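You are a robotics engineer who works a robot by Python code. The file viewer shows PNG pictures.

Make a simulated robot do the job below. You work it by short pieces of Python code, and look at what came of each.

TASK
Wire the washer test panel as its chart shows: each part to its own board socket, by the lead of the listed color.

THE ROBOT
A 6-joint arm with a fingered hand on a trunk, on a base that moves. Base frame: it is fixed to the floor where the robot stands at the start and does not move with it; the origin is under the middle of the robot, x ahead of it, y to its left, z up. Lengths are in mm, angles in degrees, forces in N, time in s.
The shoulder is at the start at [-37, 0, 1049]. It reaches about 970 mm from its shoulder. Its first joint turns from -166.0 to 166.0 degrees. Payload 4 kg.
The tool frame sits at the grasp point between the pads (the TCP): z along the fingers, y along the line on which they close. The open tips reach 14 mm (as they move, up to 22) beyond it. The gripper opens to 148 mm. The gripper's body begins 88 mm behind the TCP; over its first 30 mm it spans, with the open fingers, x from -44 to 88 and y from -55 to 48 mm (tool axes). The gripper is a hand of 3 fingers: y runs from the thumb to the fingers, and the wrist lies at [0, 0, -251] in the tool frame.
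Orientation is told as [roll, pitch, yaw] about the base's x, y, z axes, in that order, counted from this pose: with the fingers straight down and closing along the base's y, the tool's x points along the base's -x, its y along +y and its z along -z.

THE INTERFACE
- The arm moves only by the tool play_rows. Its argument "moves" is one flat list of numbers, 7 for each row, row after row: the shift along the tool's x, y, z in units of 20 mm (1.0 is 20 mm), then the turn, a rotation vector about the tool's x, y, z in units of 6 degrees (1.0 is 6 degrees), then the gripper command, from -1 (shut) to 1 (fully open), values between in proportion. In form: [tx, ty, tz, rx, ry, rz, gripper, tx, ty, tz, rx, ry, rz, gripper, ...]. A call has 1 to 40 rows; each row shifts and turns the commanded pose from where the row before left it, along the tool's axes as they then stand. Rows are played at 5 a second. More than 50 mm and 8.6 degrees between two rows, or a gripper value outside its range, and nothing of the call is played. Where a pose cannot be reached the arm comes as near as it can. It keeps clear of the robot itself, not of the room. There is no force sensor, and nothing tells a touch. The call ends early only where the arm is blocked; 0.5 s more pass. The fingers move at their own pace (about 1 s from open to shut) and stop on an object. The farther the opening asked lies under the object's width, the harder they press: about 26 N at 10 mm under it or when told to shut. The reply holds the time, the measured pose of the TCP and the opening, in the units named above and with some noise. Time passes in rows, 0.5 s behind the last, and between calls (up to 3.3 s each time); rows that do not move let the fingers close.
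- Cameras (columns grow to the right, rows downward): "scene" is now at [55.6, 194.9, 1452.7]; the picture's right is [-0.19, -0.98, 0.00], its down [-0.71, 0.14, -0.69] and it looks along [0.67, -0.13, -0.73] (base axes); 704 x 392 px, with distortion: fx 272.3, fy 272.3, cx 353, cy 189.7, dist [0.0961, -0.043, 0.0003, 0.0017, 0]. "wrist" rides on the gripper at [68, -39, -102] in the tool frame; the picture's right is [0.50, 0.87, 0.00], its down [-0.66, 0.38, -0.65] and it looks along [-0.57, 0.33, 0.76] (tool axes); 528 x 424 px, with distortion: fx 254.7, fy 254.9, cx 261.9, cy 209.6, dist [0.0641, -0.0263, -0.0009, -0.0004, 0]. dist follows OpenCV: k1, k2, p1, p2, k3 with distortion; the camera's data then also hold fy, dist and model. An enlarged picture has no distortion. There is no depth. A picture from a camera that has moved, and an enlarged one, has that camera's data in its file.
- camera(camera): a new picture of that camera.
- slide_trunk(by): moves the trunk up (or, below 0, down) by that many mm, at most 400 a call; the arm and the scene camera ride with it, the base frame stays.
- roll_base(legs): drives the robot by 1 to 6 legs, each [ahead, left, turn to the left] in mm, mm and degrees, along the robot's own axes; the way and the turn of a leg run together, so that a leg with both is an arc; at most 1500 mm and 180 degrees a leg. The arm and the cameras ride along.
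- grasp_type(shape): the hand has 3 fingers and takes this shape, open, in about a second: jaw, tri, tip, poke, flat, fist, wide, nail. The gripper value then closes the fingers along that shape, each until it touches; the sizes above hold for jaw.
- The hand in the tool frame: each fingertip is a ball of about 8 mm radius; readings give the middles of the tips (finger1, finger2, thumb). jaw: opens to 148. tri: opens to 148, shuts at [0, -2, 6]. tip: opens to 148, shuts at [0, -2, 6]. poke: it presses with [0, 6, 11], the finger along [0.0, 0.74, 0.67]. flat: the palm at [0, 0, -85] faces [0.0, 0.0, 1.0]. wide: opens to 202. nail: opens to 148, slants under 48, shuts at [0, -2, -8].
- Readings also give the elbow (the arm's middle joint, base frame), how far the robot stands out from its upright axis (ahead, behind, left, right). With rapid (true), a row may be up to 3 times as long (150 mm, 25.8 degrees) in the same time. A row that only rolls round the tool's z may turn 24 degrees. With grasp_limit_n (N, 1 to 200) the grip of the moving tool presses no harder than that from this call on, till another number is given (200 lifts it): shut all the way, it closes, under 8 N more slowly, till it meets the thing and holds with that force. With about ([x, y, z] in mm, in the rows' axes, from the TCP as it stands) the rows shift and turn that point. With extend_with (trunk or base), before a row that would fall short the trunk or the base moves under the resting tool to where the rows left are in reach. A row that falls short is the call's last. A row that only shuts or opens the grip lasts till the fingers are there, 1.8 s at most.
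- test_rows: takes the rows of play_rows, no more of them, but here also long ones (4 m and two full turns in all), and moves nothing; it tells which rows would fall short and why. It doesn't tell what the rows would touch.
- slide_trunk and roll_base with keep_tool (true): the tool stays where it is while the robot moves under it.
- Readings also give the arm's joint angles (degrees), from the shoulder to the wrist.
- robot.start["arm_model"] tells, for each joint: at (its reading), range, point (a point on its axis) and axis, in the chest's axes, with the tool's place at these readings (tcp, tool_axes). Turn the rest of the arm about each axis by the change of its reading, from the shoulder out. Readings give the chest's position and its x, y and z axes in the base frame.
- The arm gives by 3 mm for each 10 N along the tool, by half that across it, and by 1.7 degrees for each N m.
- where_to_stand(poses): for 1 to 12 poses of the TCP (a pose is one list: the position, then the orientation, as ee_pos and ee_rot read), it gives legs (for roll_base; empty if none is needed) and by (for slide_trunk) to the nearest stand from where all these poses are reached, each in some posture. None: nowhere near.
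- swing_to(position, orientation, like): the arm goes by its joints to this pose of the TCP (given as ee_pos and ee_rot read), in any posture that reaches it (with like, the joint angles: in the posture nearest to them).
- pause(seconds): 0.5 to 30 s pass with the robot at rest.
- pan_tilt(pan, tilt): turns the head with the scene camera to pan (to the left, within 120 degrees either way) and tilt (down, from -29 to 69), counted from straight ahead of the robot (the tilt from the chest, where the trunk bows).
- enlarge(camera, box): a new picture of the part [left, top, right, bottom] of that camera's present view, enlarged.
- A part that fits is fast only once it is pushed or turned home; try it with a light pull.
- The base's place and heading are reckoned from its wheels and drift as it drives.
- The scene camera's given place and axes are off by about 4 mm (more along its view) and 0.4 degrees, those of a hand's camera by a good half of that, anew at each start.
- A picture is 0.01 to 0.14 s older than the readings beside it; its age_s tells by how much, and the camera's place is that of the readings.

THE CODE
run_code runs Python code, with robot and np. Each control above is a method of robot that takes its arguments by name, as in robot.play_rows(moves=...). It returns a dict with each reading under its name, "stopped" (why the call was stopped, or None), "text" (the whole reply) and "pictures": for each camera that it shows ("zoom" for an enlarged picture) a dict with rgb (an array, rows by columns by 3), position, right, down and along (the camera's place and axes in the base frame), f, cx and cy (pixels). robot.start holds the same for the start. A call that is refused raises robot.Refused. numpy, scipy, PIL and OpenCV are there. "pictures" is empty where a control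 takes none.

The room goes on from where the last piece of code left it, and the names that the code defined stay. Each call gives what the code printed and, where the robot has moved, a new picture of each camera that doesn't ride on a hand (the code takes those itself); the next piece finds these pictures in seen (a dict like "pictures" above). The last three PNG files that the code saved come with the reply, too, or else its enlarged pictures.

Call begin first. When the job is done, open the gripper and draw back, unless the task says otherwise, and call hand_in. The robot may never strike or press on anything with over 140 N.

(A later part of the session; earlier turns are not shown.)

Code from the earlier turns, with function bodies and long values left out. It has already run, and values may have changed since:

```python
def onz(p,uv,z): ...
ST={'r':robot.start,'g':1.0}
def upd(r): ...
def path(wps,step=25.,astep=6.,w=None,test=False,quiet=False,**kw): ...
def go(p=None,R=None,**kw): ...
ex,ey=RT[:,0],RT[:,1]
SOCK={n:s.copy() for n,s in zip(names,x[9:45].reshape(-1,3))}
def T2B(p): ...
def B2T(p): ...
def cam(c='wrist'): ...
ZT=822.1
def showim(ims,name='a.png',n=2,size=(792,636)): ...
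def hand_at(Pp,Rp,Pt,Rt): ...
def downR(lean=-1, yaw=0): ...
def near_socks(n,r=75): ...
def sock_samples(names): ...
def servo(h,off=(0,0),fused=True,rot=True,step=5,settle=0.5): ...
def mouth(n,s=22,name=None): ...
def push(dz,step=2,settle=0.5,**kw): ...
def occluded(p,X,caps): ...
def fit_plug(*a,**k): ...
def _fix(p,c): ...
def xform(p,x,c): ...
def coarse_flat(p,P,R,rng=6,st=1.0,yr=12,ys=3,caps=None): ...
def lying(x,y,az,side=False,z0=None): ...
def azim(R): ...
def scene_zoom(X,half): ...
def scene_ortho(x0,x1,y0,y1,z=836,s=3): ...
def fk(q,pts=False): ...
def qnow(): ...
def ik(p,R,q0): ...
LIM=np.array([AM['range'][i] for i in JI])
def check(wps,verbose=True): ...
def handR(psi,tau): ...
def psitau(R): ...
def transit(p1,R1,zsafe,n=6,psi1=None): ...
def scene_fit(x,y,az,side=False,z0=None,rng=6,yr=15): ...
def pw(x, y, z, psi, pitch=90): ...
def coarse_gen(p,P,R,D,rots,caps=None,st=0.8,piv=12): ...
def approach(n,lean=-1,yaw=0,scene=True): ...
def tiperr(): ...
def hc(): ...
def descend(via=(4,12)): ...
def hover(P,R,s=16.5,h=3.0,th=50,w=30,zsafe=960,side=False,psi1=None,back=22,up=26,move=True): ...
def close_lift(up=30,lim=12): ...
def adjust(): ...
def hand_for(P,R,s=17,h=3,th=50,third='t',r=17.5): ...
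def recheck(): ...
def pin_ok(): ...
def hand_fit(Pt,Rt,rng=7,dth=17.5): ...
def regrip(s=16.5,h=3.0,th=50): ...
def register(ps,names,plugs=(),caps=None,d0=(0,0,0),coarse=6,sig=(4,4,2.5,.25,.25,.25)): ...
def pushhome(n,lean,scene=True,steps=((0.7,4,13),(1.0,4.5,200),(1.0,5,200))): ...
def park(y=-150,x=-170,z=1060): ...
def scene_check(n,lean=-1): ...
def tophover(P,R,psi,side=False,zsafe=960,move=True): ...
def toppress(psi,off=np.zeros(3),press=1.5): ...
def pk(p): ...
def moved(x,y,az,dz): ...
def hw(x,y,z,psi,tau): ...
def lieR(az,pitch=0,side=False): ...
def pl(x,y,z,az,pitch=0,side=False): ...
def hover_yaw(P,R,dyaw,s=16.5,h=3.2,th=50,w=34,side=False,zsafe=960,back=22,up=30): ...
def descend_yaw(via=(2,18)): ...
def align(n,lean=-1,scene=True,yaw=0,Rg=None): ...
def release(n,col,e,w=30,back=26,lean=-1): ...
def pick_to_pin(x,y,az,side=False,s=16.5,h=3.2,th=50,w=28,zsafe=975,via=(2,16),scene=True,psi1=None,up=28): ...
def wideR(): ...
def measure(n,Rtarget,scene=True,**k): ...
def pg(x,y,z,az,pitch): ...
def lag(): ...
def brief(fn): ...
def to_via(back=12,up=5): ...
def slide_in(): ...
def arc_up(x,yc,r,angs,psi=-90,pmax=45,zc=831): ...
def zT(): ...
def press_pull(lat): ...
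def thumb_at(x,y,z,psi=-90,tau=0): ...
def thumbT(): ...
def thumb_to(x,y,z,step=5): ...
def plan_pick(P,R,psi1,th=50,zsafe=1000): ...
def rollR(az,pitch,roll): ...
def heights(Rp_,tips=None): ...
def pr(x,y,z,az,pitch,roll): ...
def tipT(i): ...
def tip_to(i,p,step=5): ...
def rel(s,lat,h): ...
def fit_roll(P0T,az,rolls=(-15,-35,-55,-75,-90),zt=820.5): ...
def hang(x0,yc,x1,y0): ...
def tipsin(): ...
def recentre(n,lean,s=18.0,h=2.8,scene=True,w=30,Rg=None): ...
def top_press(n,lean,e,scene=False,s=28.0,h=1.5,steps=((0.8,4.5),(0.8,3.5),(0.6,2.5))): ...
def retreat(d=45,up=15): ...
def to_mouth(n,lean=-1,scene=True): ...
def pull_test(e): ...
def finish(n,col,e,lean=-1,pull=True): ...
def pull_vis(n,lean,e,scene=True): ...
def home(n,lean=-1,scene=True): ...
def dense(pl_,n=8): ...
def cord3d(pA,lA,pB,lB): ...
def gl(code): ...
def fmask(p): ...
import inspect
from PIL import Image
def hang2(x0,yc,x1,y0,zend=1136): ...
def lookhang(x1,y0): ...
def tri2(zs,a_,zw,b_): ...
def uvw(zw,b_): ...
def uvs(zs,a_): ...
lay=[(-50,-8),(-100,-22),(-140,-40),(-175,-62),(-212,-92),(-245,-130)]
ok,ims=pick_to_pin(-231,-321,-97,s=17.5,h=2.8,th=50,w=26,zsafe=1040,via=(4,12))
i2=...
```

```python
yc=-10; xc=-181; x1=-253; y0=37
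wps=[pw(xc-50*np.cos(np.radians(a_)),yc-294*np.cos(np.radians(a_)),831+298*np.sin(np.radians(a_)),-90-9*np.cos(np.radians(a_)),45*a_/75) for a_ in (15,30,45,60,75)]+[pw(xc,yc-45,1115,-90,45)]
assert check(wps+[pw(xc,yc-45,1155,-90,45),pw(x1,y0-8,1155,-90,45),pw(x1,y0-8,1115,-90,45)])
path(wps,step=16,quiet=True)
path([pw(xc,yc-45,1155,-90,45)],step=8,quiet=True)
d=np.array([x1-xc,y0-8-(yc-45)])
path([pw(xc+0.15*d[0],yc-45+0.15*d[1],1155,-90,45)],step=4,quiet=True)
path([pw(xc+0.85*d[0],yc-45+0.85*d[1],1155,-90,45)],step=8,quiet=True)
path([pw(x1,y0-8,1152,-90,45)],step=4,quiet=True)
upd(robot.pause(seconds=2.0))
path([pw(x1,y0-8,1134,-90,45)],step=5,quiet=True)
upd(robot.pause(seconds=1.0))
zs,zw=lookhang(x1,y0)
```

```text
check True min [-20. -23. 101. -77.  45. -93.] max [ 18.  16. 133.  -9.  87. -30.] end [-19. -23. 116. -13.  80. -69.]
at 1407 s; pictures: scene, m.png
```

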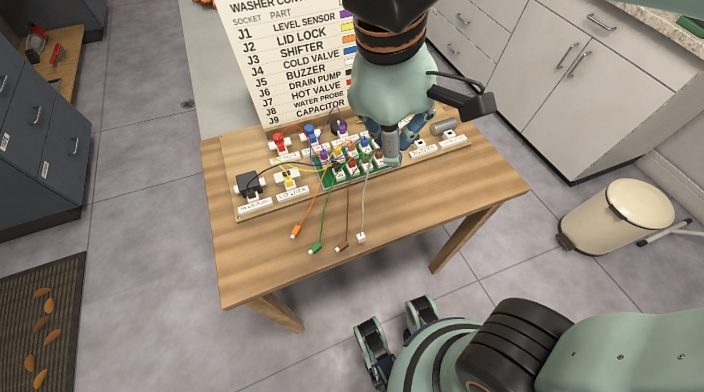

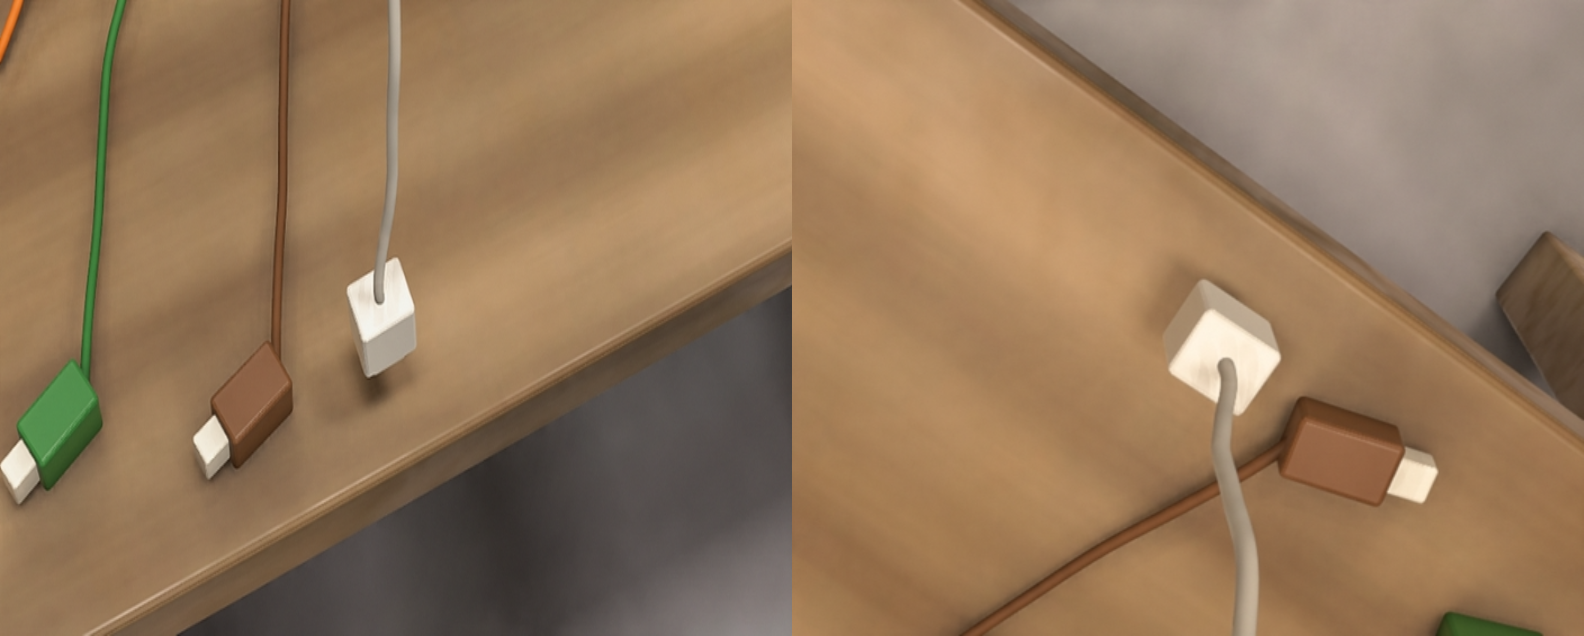

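```python
print(B2T(onz(zw,uvw(zw,(1225,364)),868)),B2T(onz(zs,uvs(zs,(379,298)),868)))
zt=1117
path([pw(x1,y0-8,zt,-90,45)],step=4,quiet=True); upd(robot.pause(seconds=0.6))
wps=[pw(x1,y0+dy,zt+dz,-90,45) for dy,dz in lay]
assert check(wps)
path(wps[:2],step=10,quiet=True)
zs0=scene_zoom(T2B([x1,y0+25,840]),55)
path(wps[2:],step=10,quiet=True); upd(robot.pause(seconds=0.6))
zs1=scene_zoom(T2B([x1,y0+25,840]),55)
P,R,im=scene_fit(-250,50,90,rng=14,yr=20)
showim([zs0,zs1,im],'m.png',3,(528,300))
```

```text
[-252.3   80.7  868. ] [-249.    75.9  868. ]
check True min [  -9.  -25.  118.  -12.   49. -120.] max [ 33. -11. 127.  -3.  78. -79.] end [  33.  -11.  127.   -3.   49. -120.]
scene fit [-252.8   54.   830.6] 93.8 [0.58]
at 1417 s; pictures: scene, m.png
```

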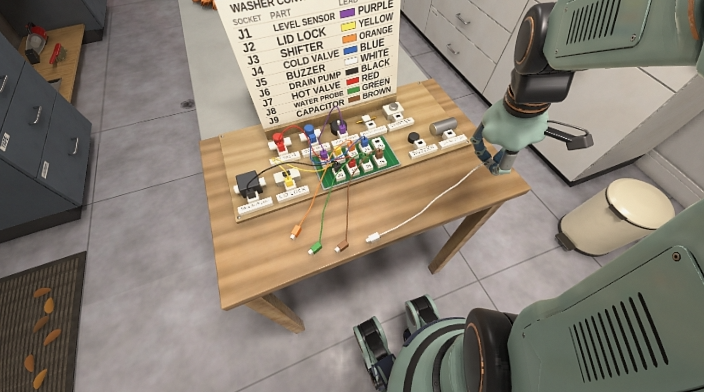

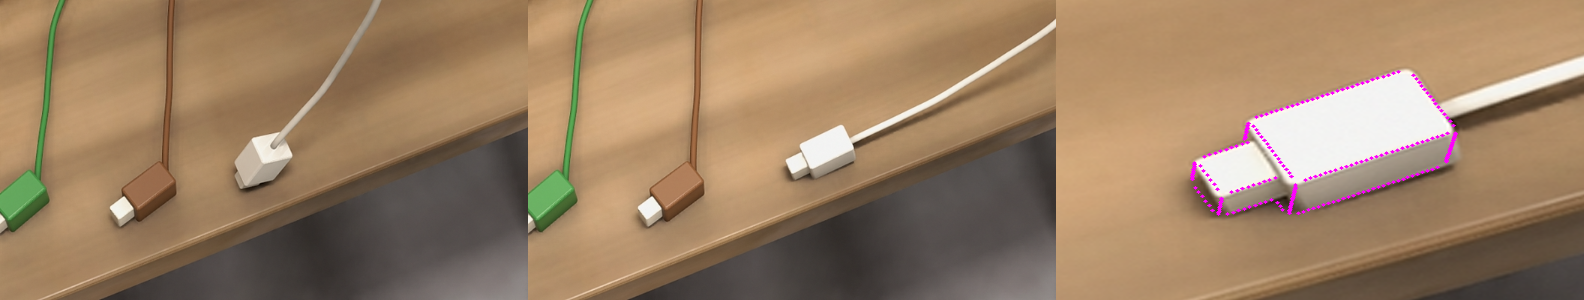

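```python
c=np.array([-251,30.5]); tgt=B2T(SOCK['J5'])[:2]
phi1=np.degrees(np.arctan2(tgt[0]-c[0],-(tgt[1]-c[1]))); r1=np.linalg.norm(tgt-c); print(phi1,r1)
wps=[]
for f,r_,z_,p_,ps in ((0.2,246,978,54,-84),(0.4,254,965,63,-78),(0.6,261,952,72,-76),(0.8,268,938,81,-81),(1,r1,918,90,-90)):
    ph=np.radians(phi1*f); wps.append(pw(c[0]+r_*np.sin(ph),c[1]-r_*np.cos(ph),z_,ps,p_))
wps.append(pw(tgt[0],tgt[1],888,-90,90))
assert check(wps)
path(wps[:-1],step=12,astep=4,quiet=True); upd(robot.pause(seconds=0.5))
w=cam('wrist'); z=scene_zoom(T2B([-60,-50,890]),110)
showim([w,z],'m.png',2,(792,560))
```

```text
66.48778369464507 273.70965269226303
check True min [  24.   -5.   81.    2.   52. -141.] max [  34.   35.  122.   38.   78. -127.] end [  24.   35.   82.   38.   73. -132.]
at 1424 s; pictures: scene, m.png
```

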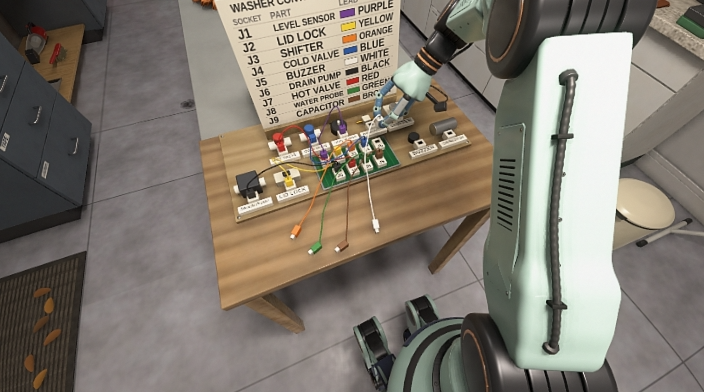

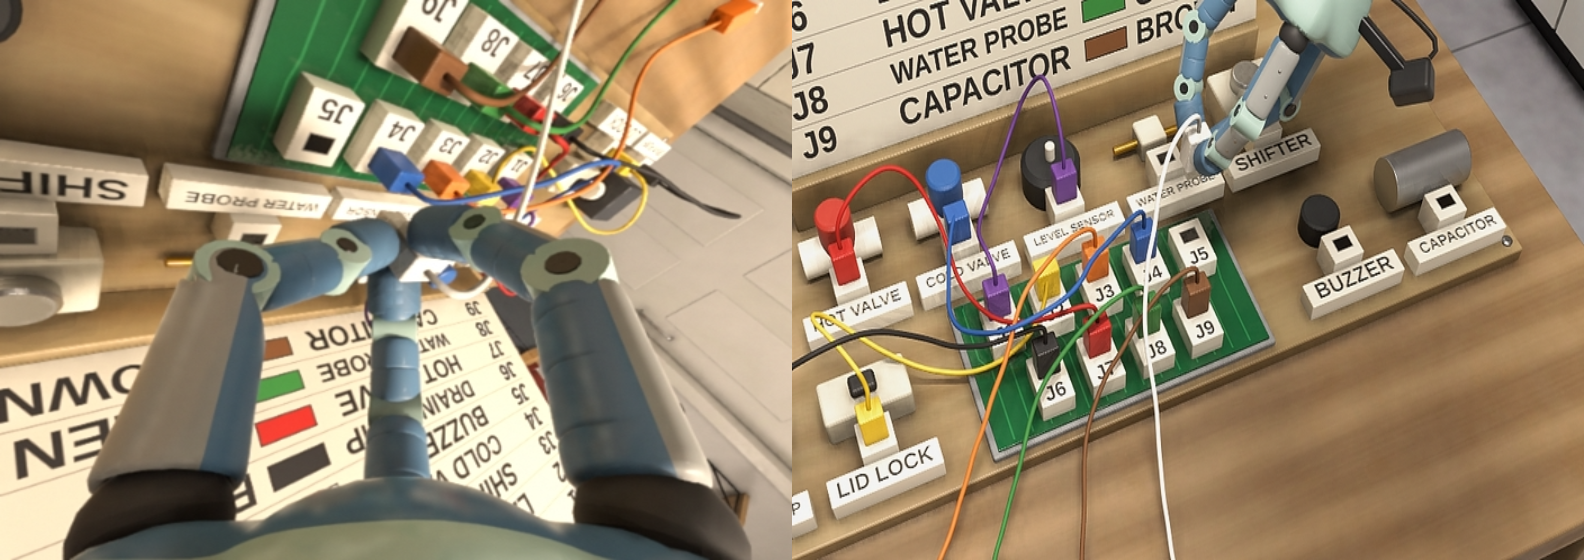

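```python
path(wps[-1:],step=8,quiet=True); upd(robot.pause(seconds=0.5))
ok=to_mouth('J5')
```

```text
in hand [-1.5 -0.5 21.9] theta 58.6 a [-0.  -0.5  0.9] n [-1.  0. -0.] [0.72] [106] 
  tips in plug [[-17.2, -13.1, 5.4], [-16.6, 10.4, 5.4], [-12.3, -1.5, 16.2]]
wrist: reg [-2.6  2.2  1.6] n110 inl0.98 | plug Pt [-0.9 -0.6 20.6] [0.69] [121] rel [-1.5  1.  20.6] ang [ 3.1  1.2 -0.8]
   scene: reg [ 5.8 -2.8 -2.4] n91 inl0.82 | [0.63, 0.58] [116, 149] toward cam -0.36 rel [-1.4  1.2 20.3] ang [ 1.5 -0.5 -1.4]
wrist: reg [-1.   2.   2.2] n61 inl0.98 | plug Pt [-1.1 -0.4 21.1] [0.72] [110] rel [ 0.3 -0.3 11.3] ang [-0.1  0.5  1.6]
   scene: reg [ 5.8 -2.9 -2.4] n76 inl0.87 | [0.61, 0.6] [105, 148] toward cam 0.25 rel [ 0.2 -0.5 11.4] ang [-0.4  0.   0.8]
aligned [ 0.2 -0.5  2.6]
align True
wrist: reg [-2.4  1.1  2.6] n53 inl0.94 | plug Pt [-1.2  0.3 20.8] [0.74] [85] rel [0.1 0.8 8.9] ang [ 2.6 -3.   3.4]
   scene: reg [ 6.  -3.1 -2.6] n72 inl0.65 | [0.57, 0.58] [83, 131] toward cam -0.15 rel [0.2 0.7 8.6] ang [ 0.9 -1.5  1.8]
   hand-cmd [-0.   0.1  0.9] tips [[11.4, 4.0, 5.0], [-11.9, 4.1, 5.7], [-0.1, -9.1, 3.8]]
   tips in plug [[-16.6, -11.6, 3.3], [-14.3, 11.6, 4.0], [-10.9, -1.1, 16.1]]
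tip [ 0.4  0.9 -0.2]
at 1430 s; pictures: scene, a.png, m.png
```

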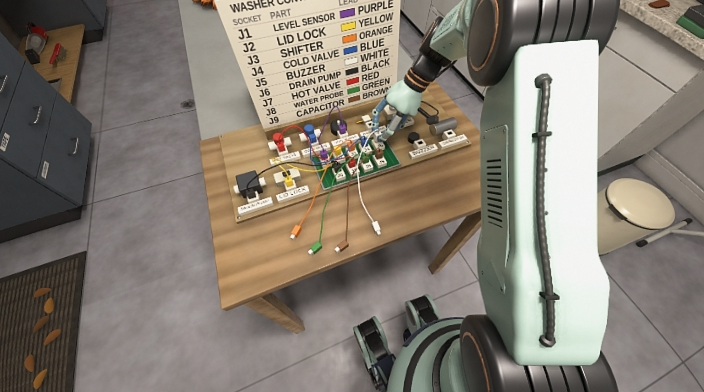

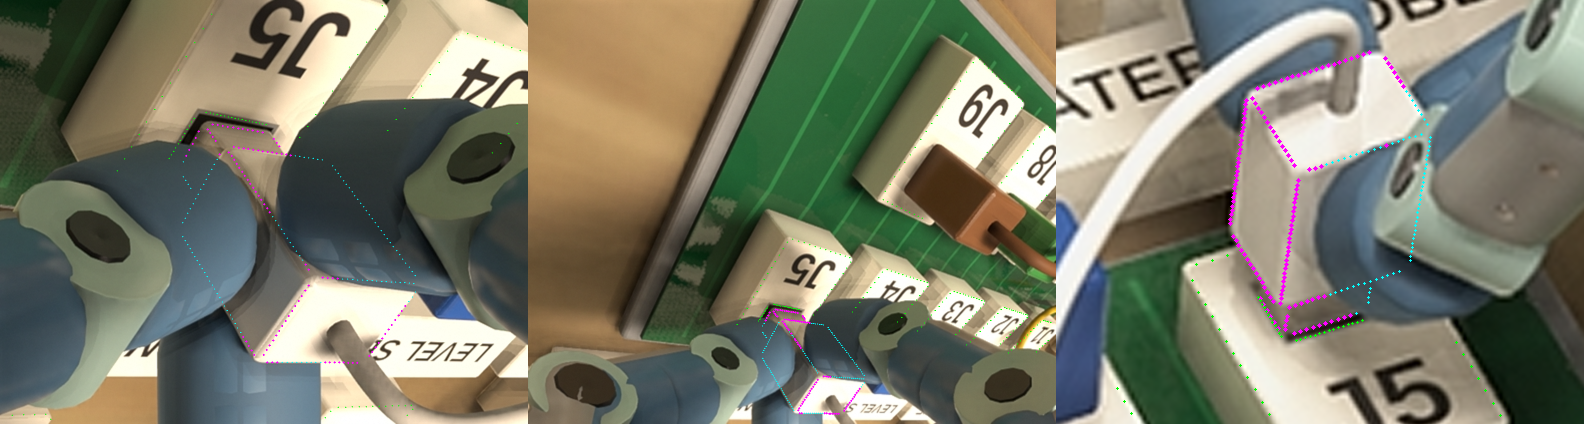

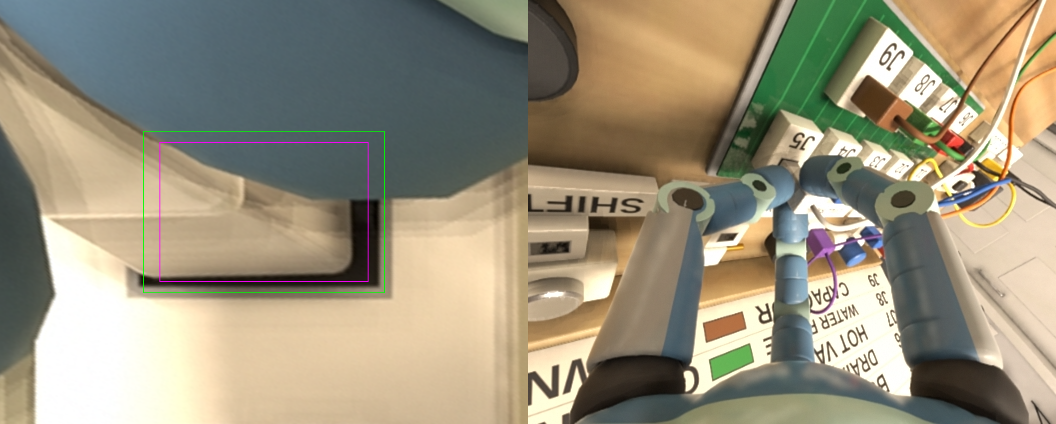

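```python
go(ST['cp']-0.5*ey,None,step=1,quiet=True)
e=home('J5')
```

```text
wrist: reg [-1.1  1.4  1.9] n53 inl0.92 | plug Pt [-1.2  0.9 20.2] [0.78] [78] rel [0.3 0.5 6.8] ang [ 4.3 -2.1  2.8]
   scene: reg [ 6.1 -3.  -2.6] n58 inl0.79 | [0.74, 0.65] [80, 127] toward cam 0.05 rel [0.5 0.1 6.7] ang [ 1.8 -1.9  0.2]
   hand-cmd [ 0.1 -1.1  2.9] tips [[11.5, 3.9, 4.6], [-11.6, 4.6, 5.3], [-0.4, -6.1, 2.8]]
wrist: reg [-1.2  1.5  2.9] n15 inl0.80 | plug Pt [-0.2  1.3 19.6] [0.71] [85] rel [-0.9  0.4  5. ] ang [3.6 1.1 1.7]
   scene: reg [ 5.5 -2.7 -2.2] n42 inl0.90 | [0.76, 0.47] [83, 133] toward cam -0.67 rel [-0.1  0.3  4.3] ang [-0.2 -0.5 -0.4]
   hand-cmd [-0.1 -2.7  4.8] tips [[11.5, 3.9, 4.6], [-12.0, 4.9, 4.1], [-0.3, -3.8, 1.1]]
wrist: reg [-1.2  1.5  3.3] n0 inl0.00 | plug Pt [-0.9  0.9 19.4] [0.66] [83] rel [-0.3  1.3  1.1] ang [3.  1.  1.3]
   scene: reg [ 5.7 -2.8 -2.2] n40 inl1.00 | [0.68, 0.62] [75, 123] toward cam 0.13 rel [-0.2  0.7  0.6] ang [-1.4 -1.1  1.7]
   hand-cmd [-0.2 -3.1  5.5] tips [[10.9, 4.4, 4.8], [-12.0, 4.9, 4.1], [-0.3, -5.2, 1.4]]
   tips in plug [[-14.6, -11.8, 3.2], [-15.6, 11.1, 3.3], [-13.5, -0.7, 13.5]]
wrist: reg [-0.8  1.7  2. ] n0 inl0.00 | plug Pt [-1.1  0.9 19.1] [0.72] [86] rel [0.2 1.5 0.6] ang [3.3 0.2 1.2]
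   scene: reg [ 5.7 -2.8 -2.2] n41 inl0.98 | [0.64, 0.58] [91, 132] toward cam 0.64 rel [-0.2  0.7  0.5] ang [-0.3 -1.1  1.8]
   hand-cmd [-0.  -4.2  7.2] tips [[11.7, 4.6, 3.8], [-12.2, 3.6, 4.1], [-0.3, -5.2, 1.4]]
at 1436 s; pictures: scene, a.png
```

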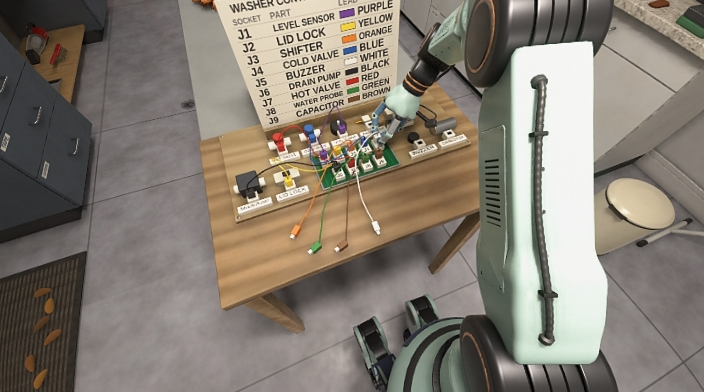

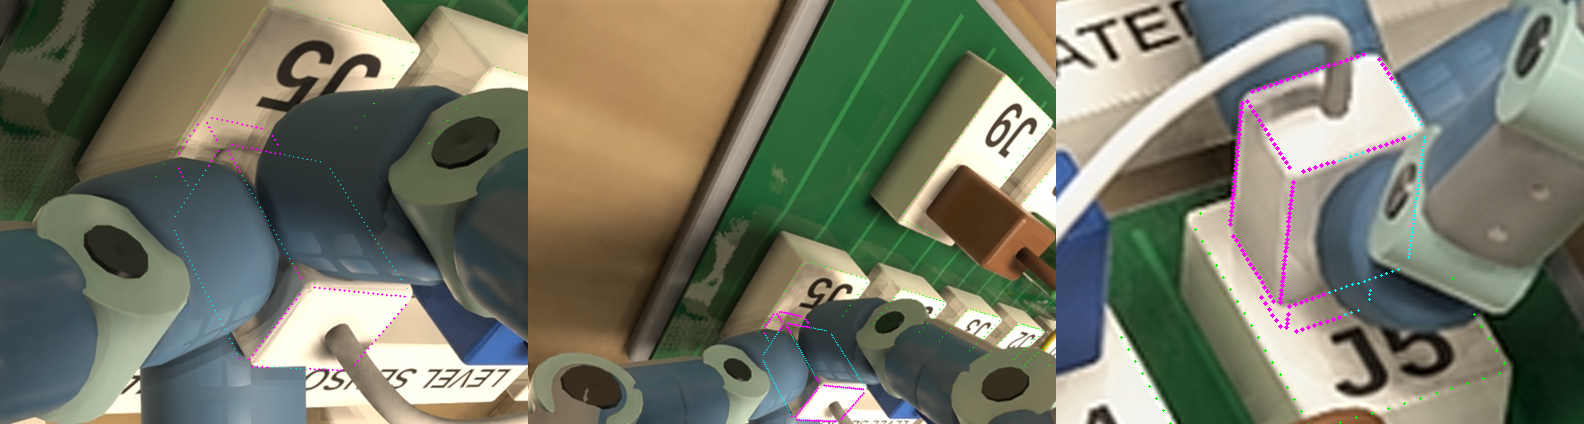

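```python
e=pull_vis('J5',-1,e)
ims=release('J5','white',e)
w1=cam('wrist'); z=scene_zoom(T2B([-20,-70,890]),80)
showim([w1,z],'m.png',2,(792,560))
```

```text
wrist: reg [-0.   1.1  3. ] n0 inl0.00 | plug Pt [-1.1 -0.1 18.8] [0.58] [78] rel [-0.2  1.1  2.4] ang [ 4.3 -0.9  2.6]
   scene: reg [ 5.6 -2.9 -2.2] n42 inl0.90 | [0.67, 0.44] [82, 126] toward cam -1.20 rel [0.7 0.9 0.9] ang [ 1.5 -0.1  0.7]
   hand-cmd [-0.3  0.6 -1.5] tips [[11.5, 3.2, 4.7], [-12.2, 2.5, 3.9], [-0.3, -5.2, 1.4]]
wrist: reg [-1.7  0.3  3.6] n0 inl0.00 | plug Pt [-1.3 -1.6 19.2] [0.74] [81] rel [0.2 0.2 2. ] ang [0.9 0.3 1.9]
   scene: reg [ 5.5 -2.9 -2.2] n41 inl0.88 | [0.72, 0.45] [82, 124] toward cam -1.16 rel [0.8 0.9 1.3] ang [0.5 0.5 1.1]
   hand-cmd [-0.1  0.8 -2.1] tips [[11.5, 3.2, 4.7], [-12.2, 2.5, 3.9], [-0.4, -5.8, 1.0]]
wrist: reg [-1.   2.4  3.1] n0 inl0.00 | plug Pt [-1.7 -1.  18.1] [0.46] [81] rel [ 0.9 -0.   1.2] ang [ 3.4 -3.4  2. ]
   scene: reg [ 5.7 -2.8 -2.2] n39 inl0.97 | [0.6, 0.64] [77, 116] toward cam -0.56 rel [0.3 0.7 0.5] ang [-1.5 -2.3  2.5]
   hand-cmd [-0.  -3.7  7.9] tips [[11.5, 3.2, 4.7], [-12.2, 2.5, 3.9], [0.1, -4.8, 0.7]]
at 1446 s; pictures: scene, a.png, m.png
```

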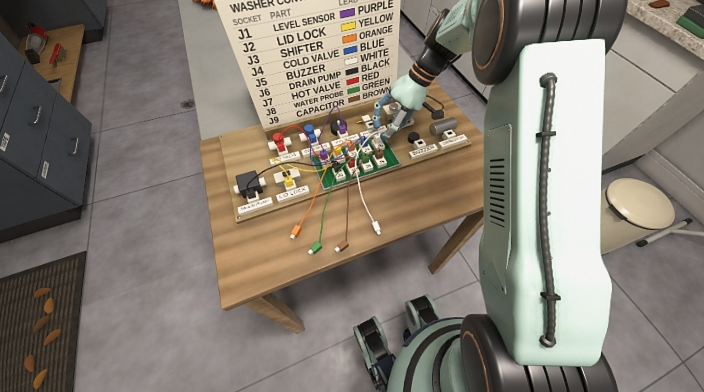

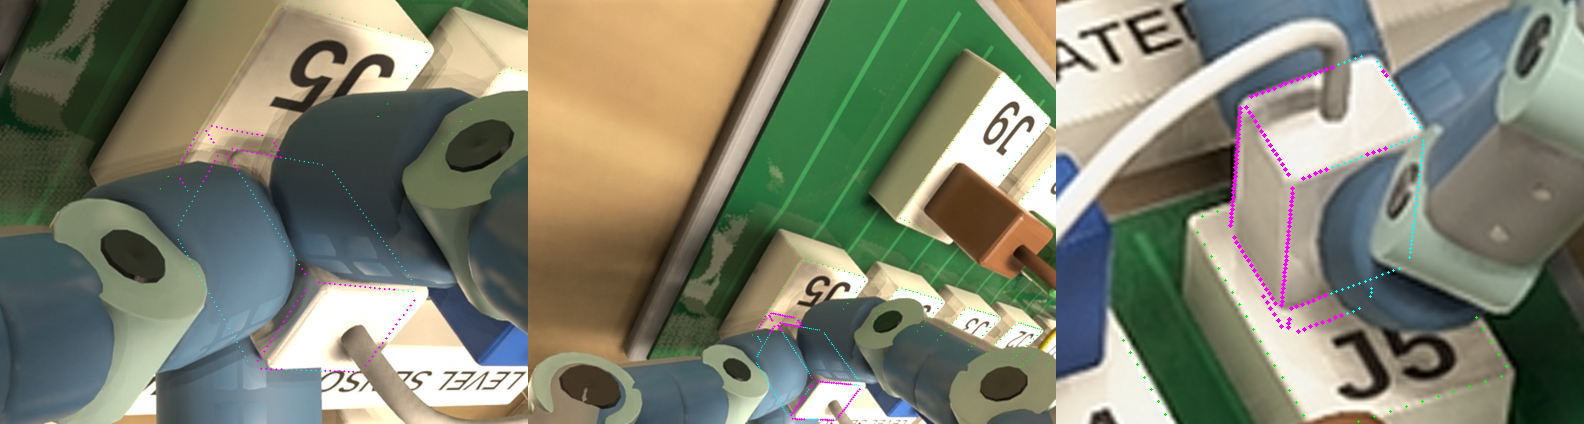

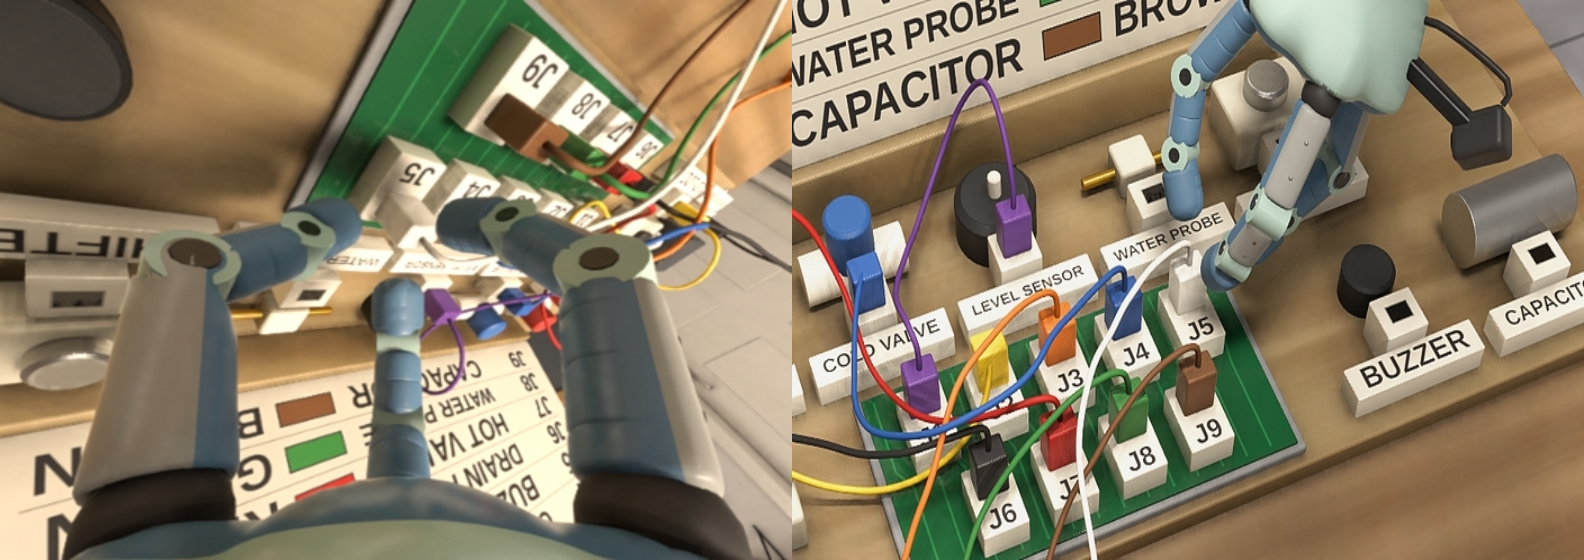

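```python
retreat(45,25)
park(y=-200,x=-150)
i0=scene_check('J5',-1)
Image.fromarray(scene_ortho(-290,150,-400,330,ZT+5,2)).save('o.png')
z=scene_zoom(T2B([-225,30,835]),40)
showim([i0,z],'m.png',2,(600,400))
```

```text
seated J5 [-0.3  0.7 -0. ] ang [0.4 0.7 1.2] [0.55]
at 1451 s; pictures: scene, o.png, m.png
```

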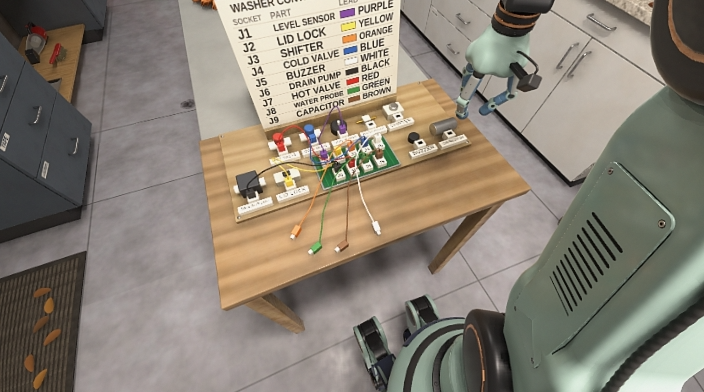

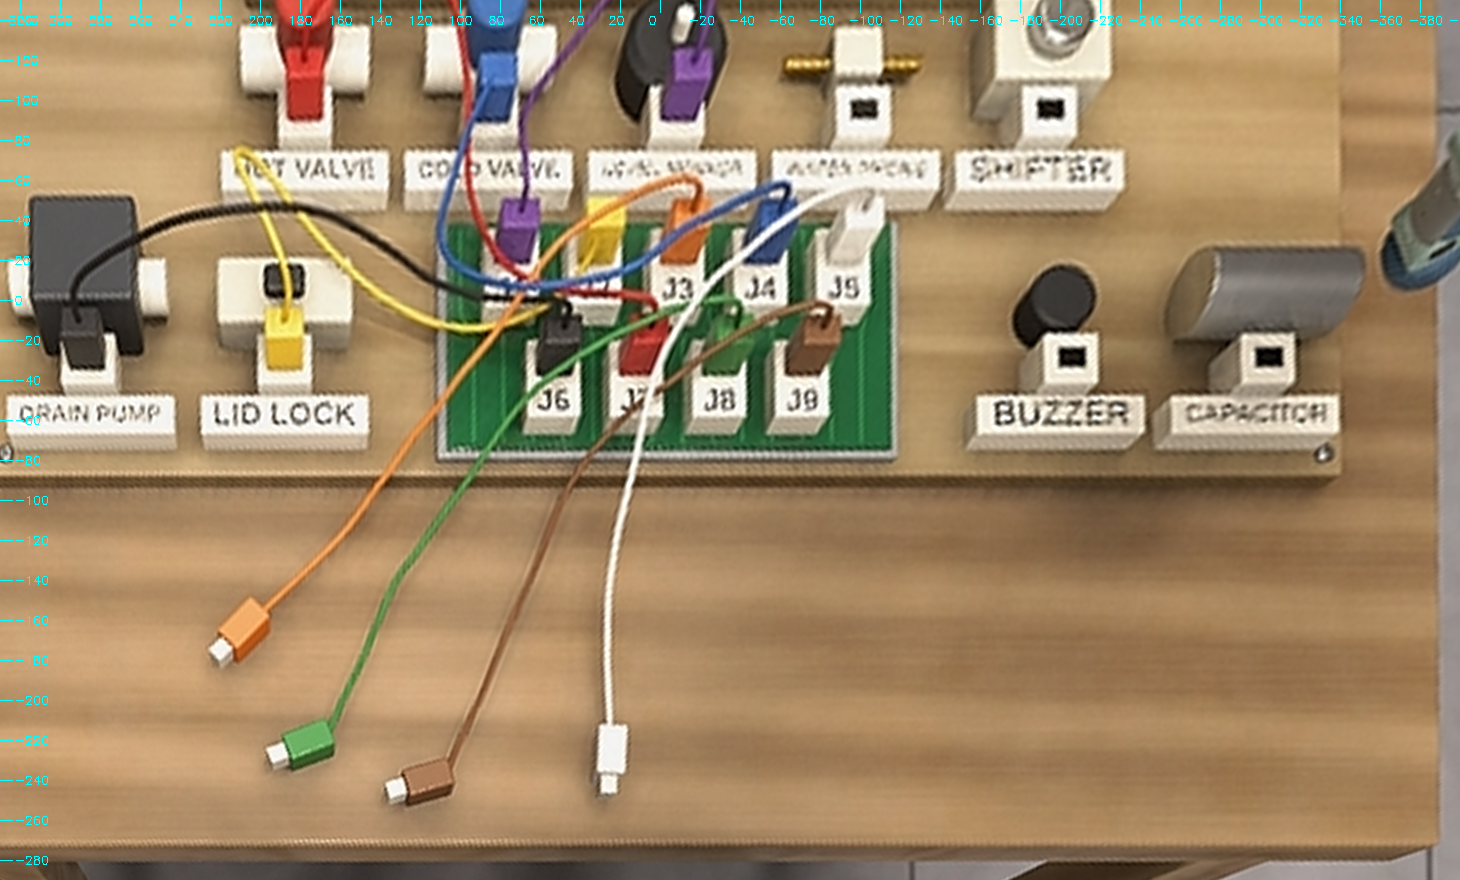

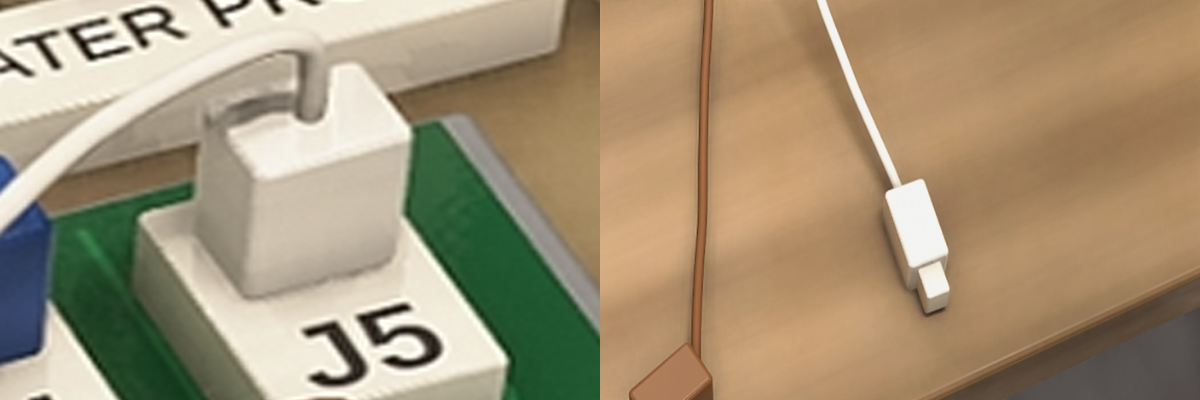

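```python
P,R,im=scene_fit(-237,25,178,rng=10,yr=15)
P2,R2,im2=scene_fit(-237,25,178,side=True,rng=10,yr=15)
showim([im,im2],'m.png',2,(600,400))
print(LIM); print(psitau(ST['cR']))
print(brief(handR)); print(brief(psitau)); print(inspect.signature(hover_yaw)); print(brief(hover_yaw)); print(brief(descend_yaw))
for psi1 in (None,-182,178):
    wps=plan_pick(P,R,psi1,th=50,zsafe=1040)
    if isinstance(wps,tuple): wps=wps[0]
    print(psi1,check(wps))
```

```text
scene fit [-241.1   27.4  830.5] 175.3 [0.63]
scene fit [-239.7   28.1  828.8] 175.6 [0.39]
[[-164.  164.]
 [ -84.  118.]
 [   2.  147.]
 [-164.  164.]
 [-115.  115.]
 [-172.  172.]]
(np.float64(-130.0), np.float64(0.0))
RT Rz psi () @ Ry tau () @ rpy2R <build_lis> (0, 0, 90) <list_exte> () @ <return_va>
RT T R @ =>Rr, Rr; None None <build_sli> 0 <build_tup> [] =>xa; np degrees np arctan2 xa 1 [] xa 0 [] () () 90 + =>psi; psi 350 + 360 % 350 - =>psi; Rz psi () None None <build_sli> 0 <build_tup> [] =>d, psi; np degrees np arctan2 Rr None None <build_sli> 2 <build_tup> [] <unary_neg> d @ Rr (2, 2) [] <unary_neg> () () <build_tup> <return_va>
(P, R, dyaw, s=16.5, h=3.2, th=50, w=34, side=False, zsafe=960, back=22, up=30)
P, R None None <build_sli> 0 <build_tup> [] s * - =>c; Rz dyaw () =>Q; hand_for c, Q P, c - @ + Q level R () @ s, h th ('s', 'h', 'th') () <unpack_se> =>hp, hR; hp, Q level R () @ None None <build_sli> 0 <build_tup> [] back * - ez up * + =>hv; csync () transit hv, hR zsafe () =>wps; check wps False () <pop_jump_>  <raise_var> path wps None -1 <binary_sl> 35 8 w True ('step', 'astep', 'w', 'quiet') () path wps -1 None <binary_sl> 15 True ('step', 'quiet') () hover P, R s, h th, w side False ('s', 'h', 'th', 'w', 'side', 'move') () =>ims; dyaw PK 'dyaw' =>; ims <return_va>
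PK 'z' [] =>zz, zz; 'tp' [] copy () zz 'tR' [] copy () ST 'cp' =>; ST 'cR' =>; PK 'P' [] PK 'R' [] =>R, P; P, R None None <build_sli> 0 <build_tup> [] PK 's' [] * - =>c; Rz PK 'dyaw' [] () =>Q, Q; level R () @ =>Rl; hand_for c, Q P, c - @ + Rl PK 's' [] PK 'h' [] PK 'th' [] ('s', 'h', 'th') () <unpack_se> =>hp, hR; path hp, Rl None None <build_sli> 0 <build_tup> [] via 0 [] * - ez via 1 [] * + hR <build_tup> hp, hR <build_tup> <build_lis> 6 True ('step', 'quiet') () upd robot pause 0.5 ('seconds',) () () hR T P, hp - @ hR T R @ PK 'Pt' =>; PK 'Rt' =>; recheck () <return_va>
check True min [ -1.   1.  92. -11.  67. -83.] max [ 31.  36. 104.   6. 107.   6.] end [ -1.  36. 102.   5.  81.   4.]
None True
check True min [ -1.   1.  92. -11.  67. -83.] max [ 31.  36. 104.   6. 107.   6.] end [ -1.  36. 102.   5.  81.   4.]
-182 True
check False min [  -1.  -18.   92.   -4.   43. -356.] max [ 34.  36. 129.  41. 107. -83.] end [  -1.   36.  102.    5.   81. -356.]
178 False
at 1451 s; pictures: m.png
```

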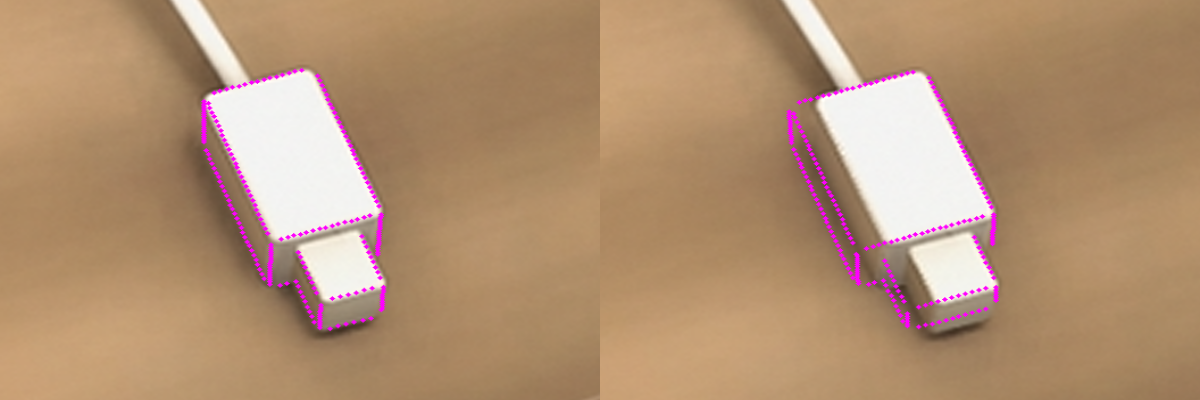

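```python
ok,ims=pick_to_pin(-241,27,175,s=17.5,h=2.8,th=50,w=26,zsafe=1040,via=(4,12))
print(ok, lag())
showim(ims,'m.png',3,(528,424))
```

```text
scene fit [-241.    27.4  830.5] 175.3 [0.61]
hover fit [-243.3   28.6  830.3] 177.0 [0.94] [154] vs prior [-2.2  1.2 -0.2] tips [[18.0, 10.5, 5.4], [-18.6, 10.0, 6.4], [0.6, -21.3, 6.0]]
pinch point in plug (a,n,up) [-18.7  -0.7   4.6] [0.92] tips [[18.0, 10.5, 5.4], [-18.6, 10.0, 6.4], [0.6, -21.3, 6.0]]
pinch point in plug (a,n,up) [-17.5  -0.3   3.8] [0.91] tips [[18.0, 10.5, 5.4], [-18.6, 10.0, 6.4], [0.6, -21.3, 6.0]]
True [ 1.2 -0.9  1. ]
at 1461 s; pictures: scene, m.png
```

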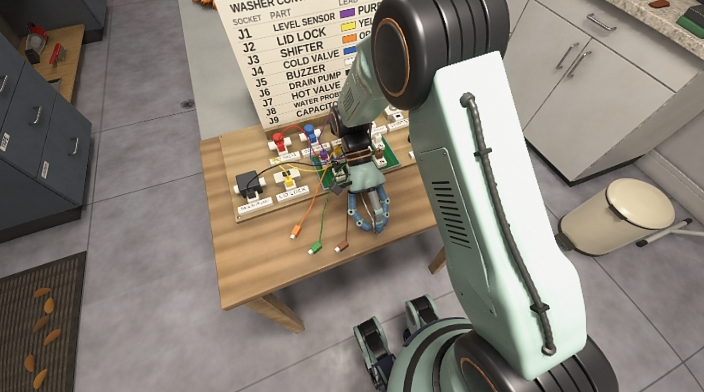

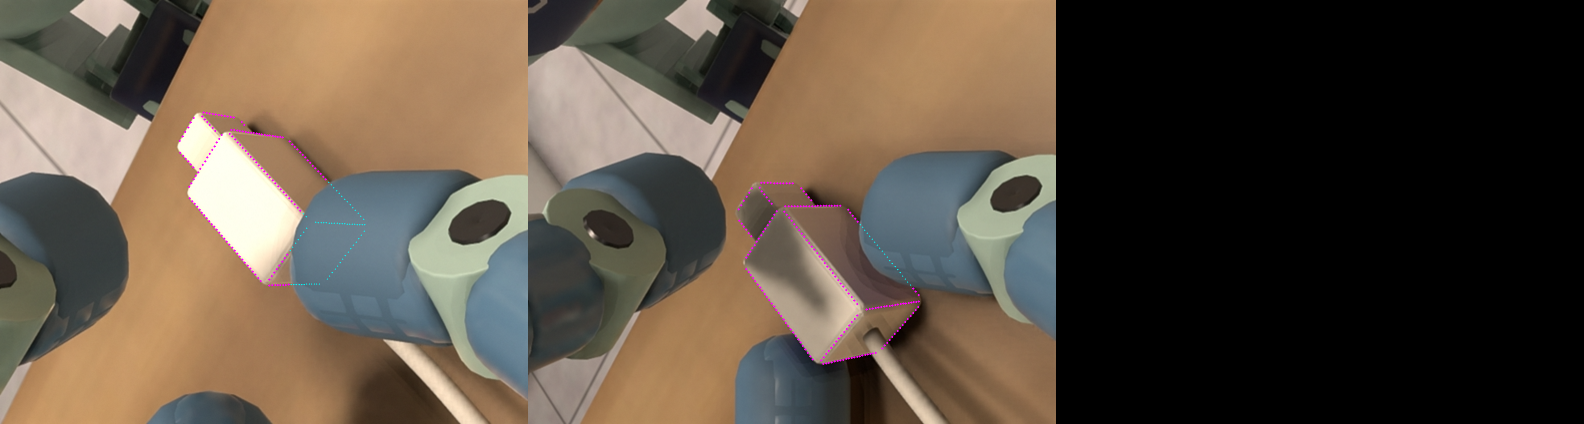

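```python
i2=adjust()
print(pin_ok(),lag(),zT())
if pin_ok():
    i2=i2+close_lift(30)
showim(i2,'m.png',2,(792,636))
```

```text
pinch point in plug (a,n,up) [-17.5  -0.1   2.8] [0.87] tips [[18.0, 10.5, 5.4], [-18.6, 10.0, 6.4], [0.6, -21.3, 6.0]]
True [ 0.5 -0.8  1.2] [-227.4   27.4  842. ]
closed 17.4 [[13.1, 5.0, 5.0], [-12.0, 4.0, 4.0], [-0.3, -10.1, 2.0]]
in hand [-1.1 -2.4 20.4] theta 54.0 a [-0.  -0.6  0.8] n [-1. -0. -0.] [0.77] [119] 
  tips in plug [[-17.0, -13.9, 3.5], [-16.9, 11.2, 4.0], [-10.3, -0.1, 17.0]]
at 1466 s; pictures: scene, m.png
```

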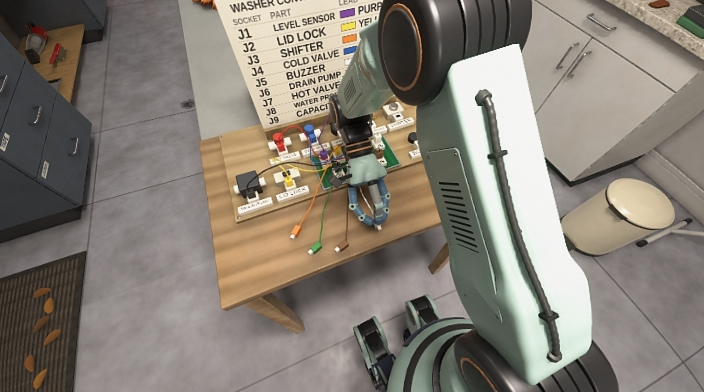

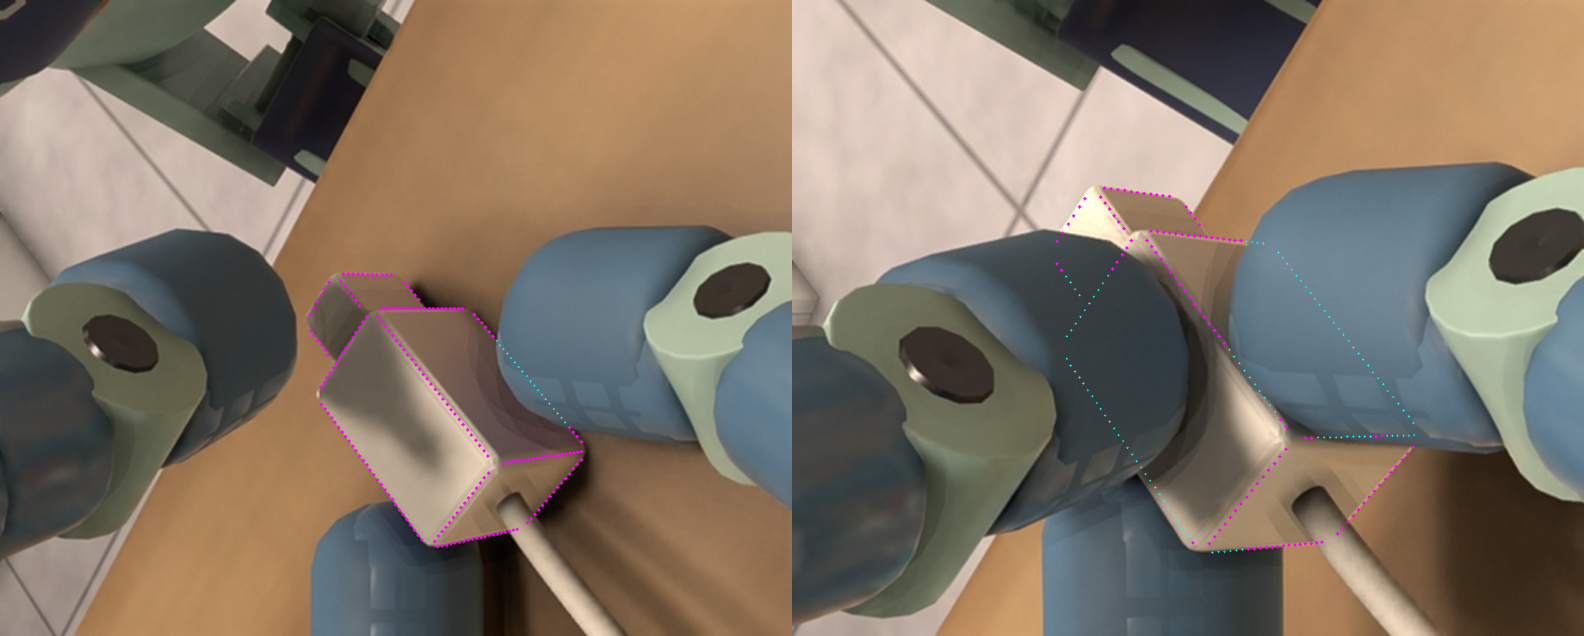

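```python
c=B2T(SOCK['J5'])[:2]
def pol(c,az,r_,z_,psi,pitch): return pw(c[0]+r_*np.cos(np.radians(az)),c[1]+r_*np.sin(np.radians(az)),z_,psi,pitch)
wps=[pol(c,157,255,900,177,15),pol(c,160,243,945,178,32),pol(c,172,235,985,185,48),pol(c,190,235,990,198,58),pol(c,208,235,985,214,66),pol(c,226,238,975,232,74),pol(c,243,240,960,250,80)]
assert check(wps)
path(wps,step=14,astep=5,quiet=True); upd(robot.pause(seconds=0.5))
w=cam('wrist'); z=scene_zoom(T2B([-50,-140,890]),150)
showim([w,z],'m.png',2,(792,560))
```

```text
check True min [  -1.  -12.   83.    2.   54. -130.] max [ 48.  28. 127.  30.  79.   1.] end [  48.   28.   83.   30.   79. -130.]
at 1475 s; pictures: scene, m.png
```

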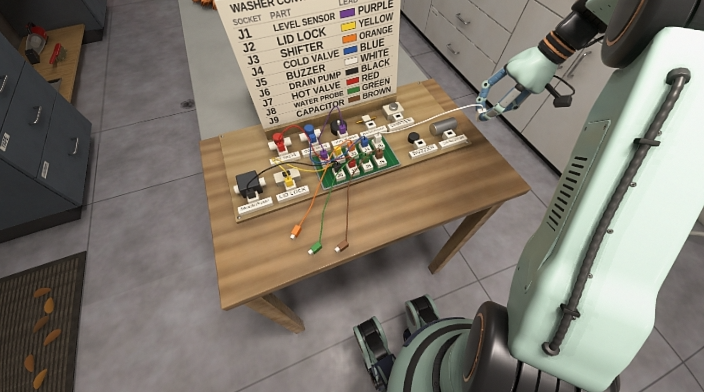

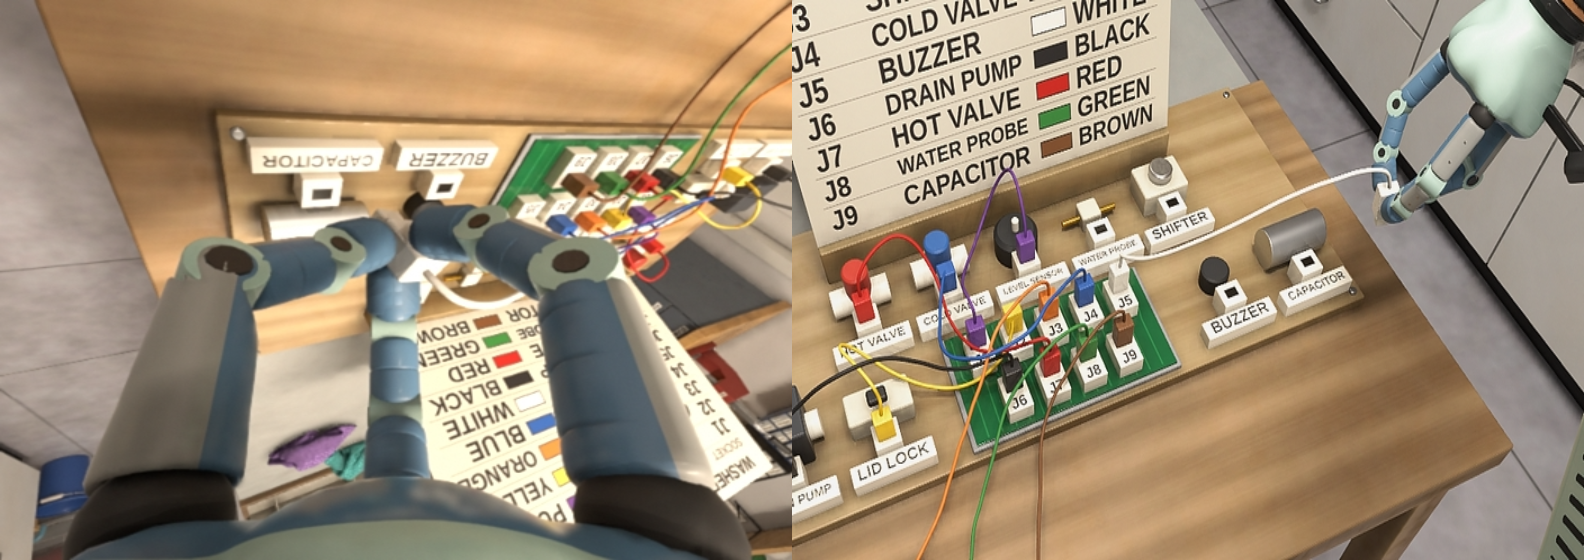

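```python
wps=[pw(-125,-275,940,252,85),pw(-135,-240,915,250,90),pw(-125,-205,905,252,90)]
assert check(wps+[pw(-50,-187,895,270,90)])
path(wps,step=10,astep=4,quiet=True); upd(robot.pause(seconds=0.5))
w=cam('wrist'); z=scene_zoom(T2B([-50,-140,890]),130)
showim([w,z],'m.png',2,(792,560))
```

```text
check True min [  35.   27.   77.   33.   72. -141.] max [  49.   39.   99.   40.   83. -136.] end [  35.   39.   77.   33.   83. -140.]
at 1478 s; pictures: scene, m.png
```

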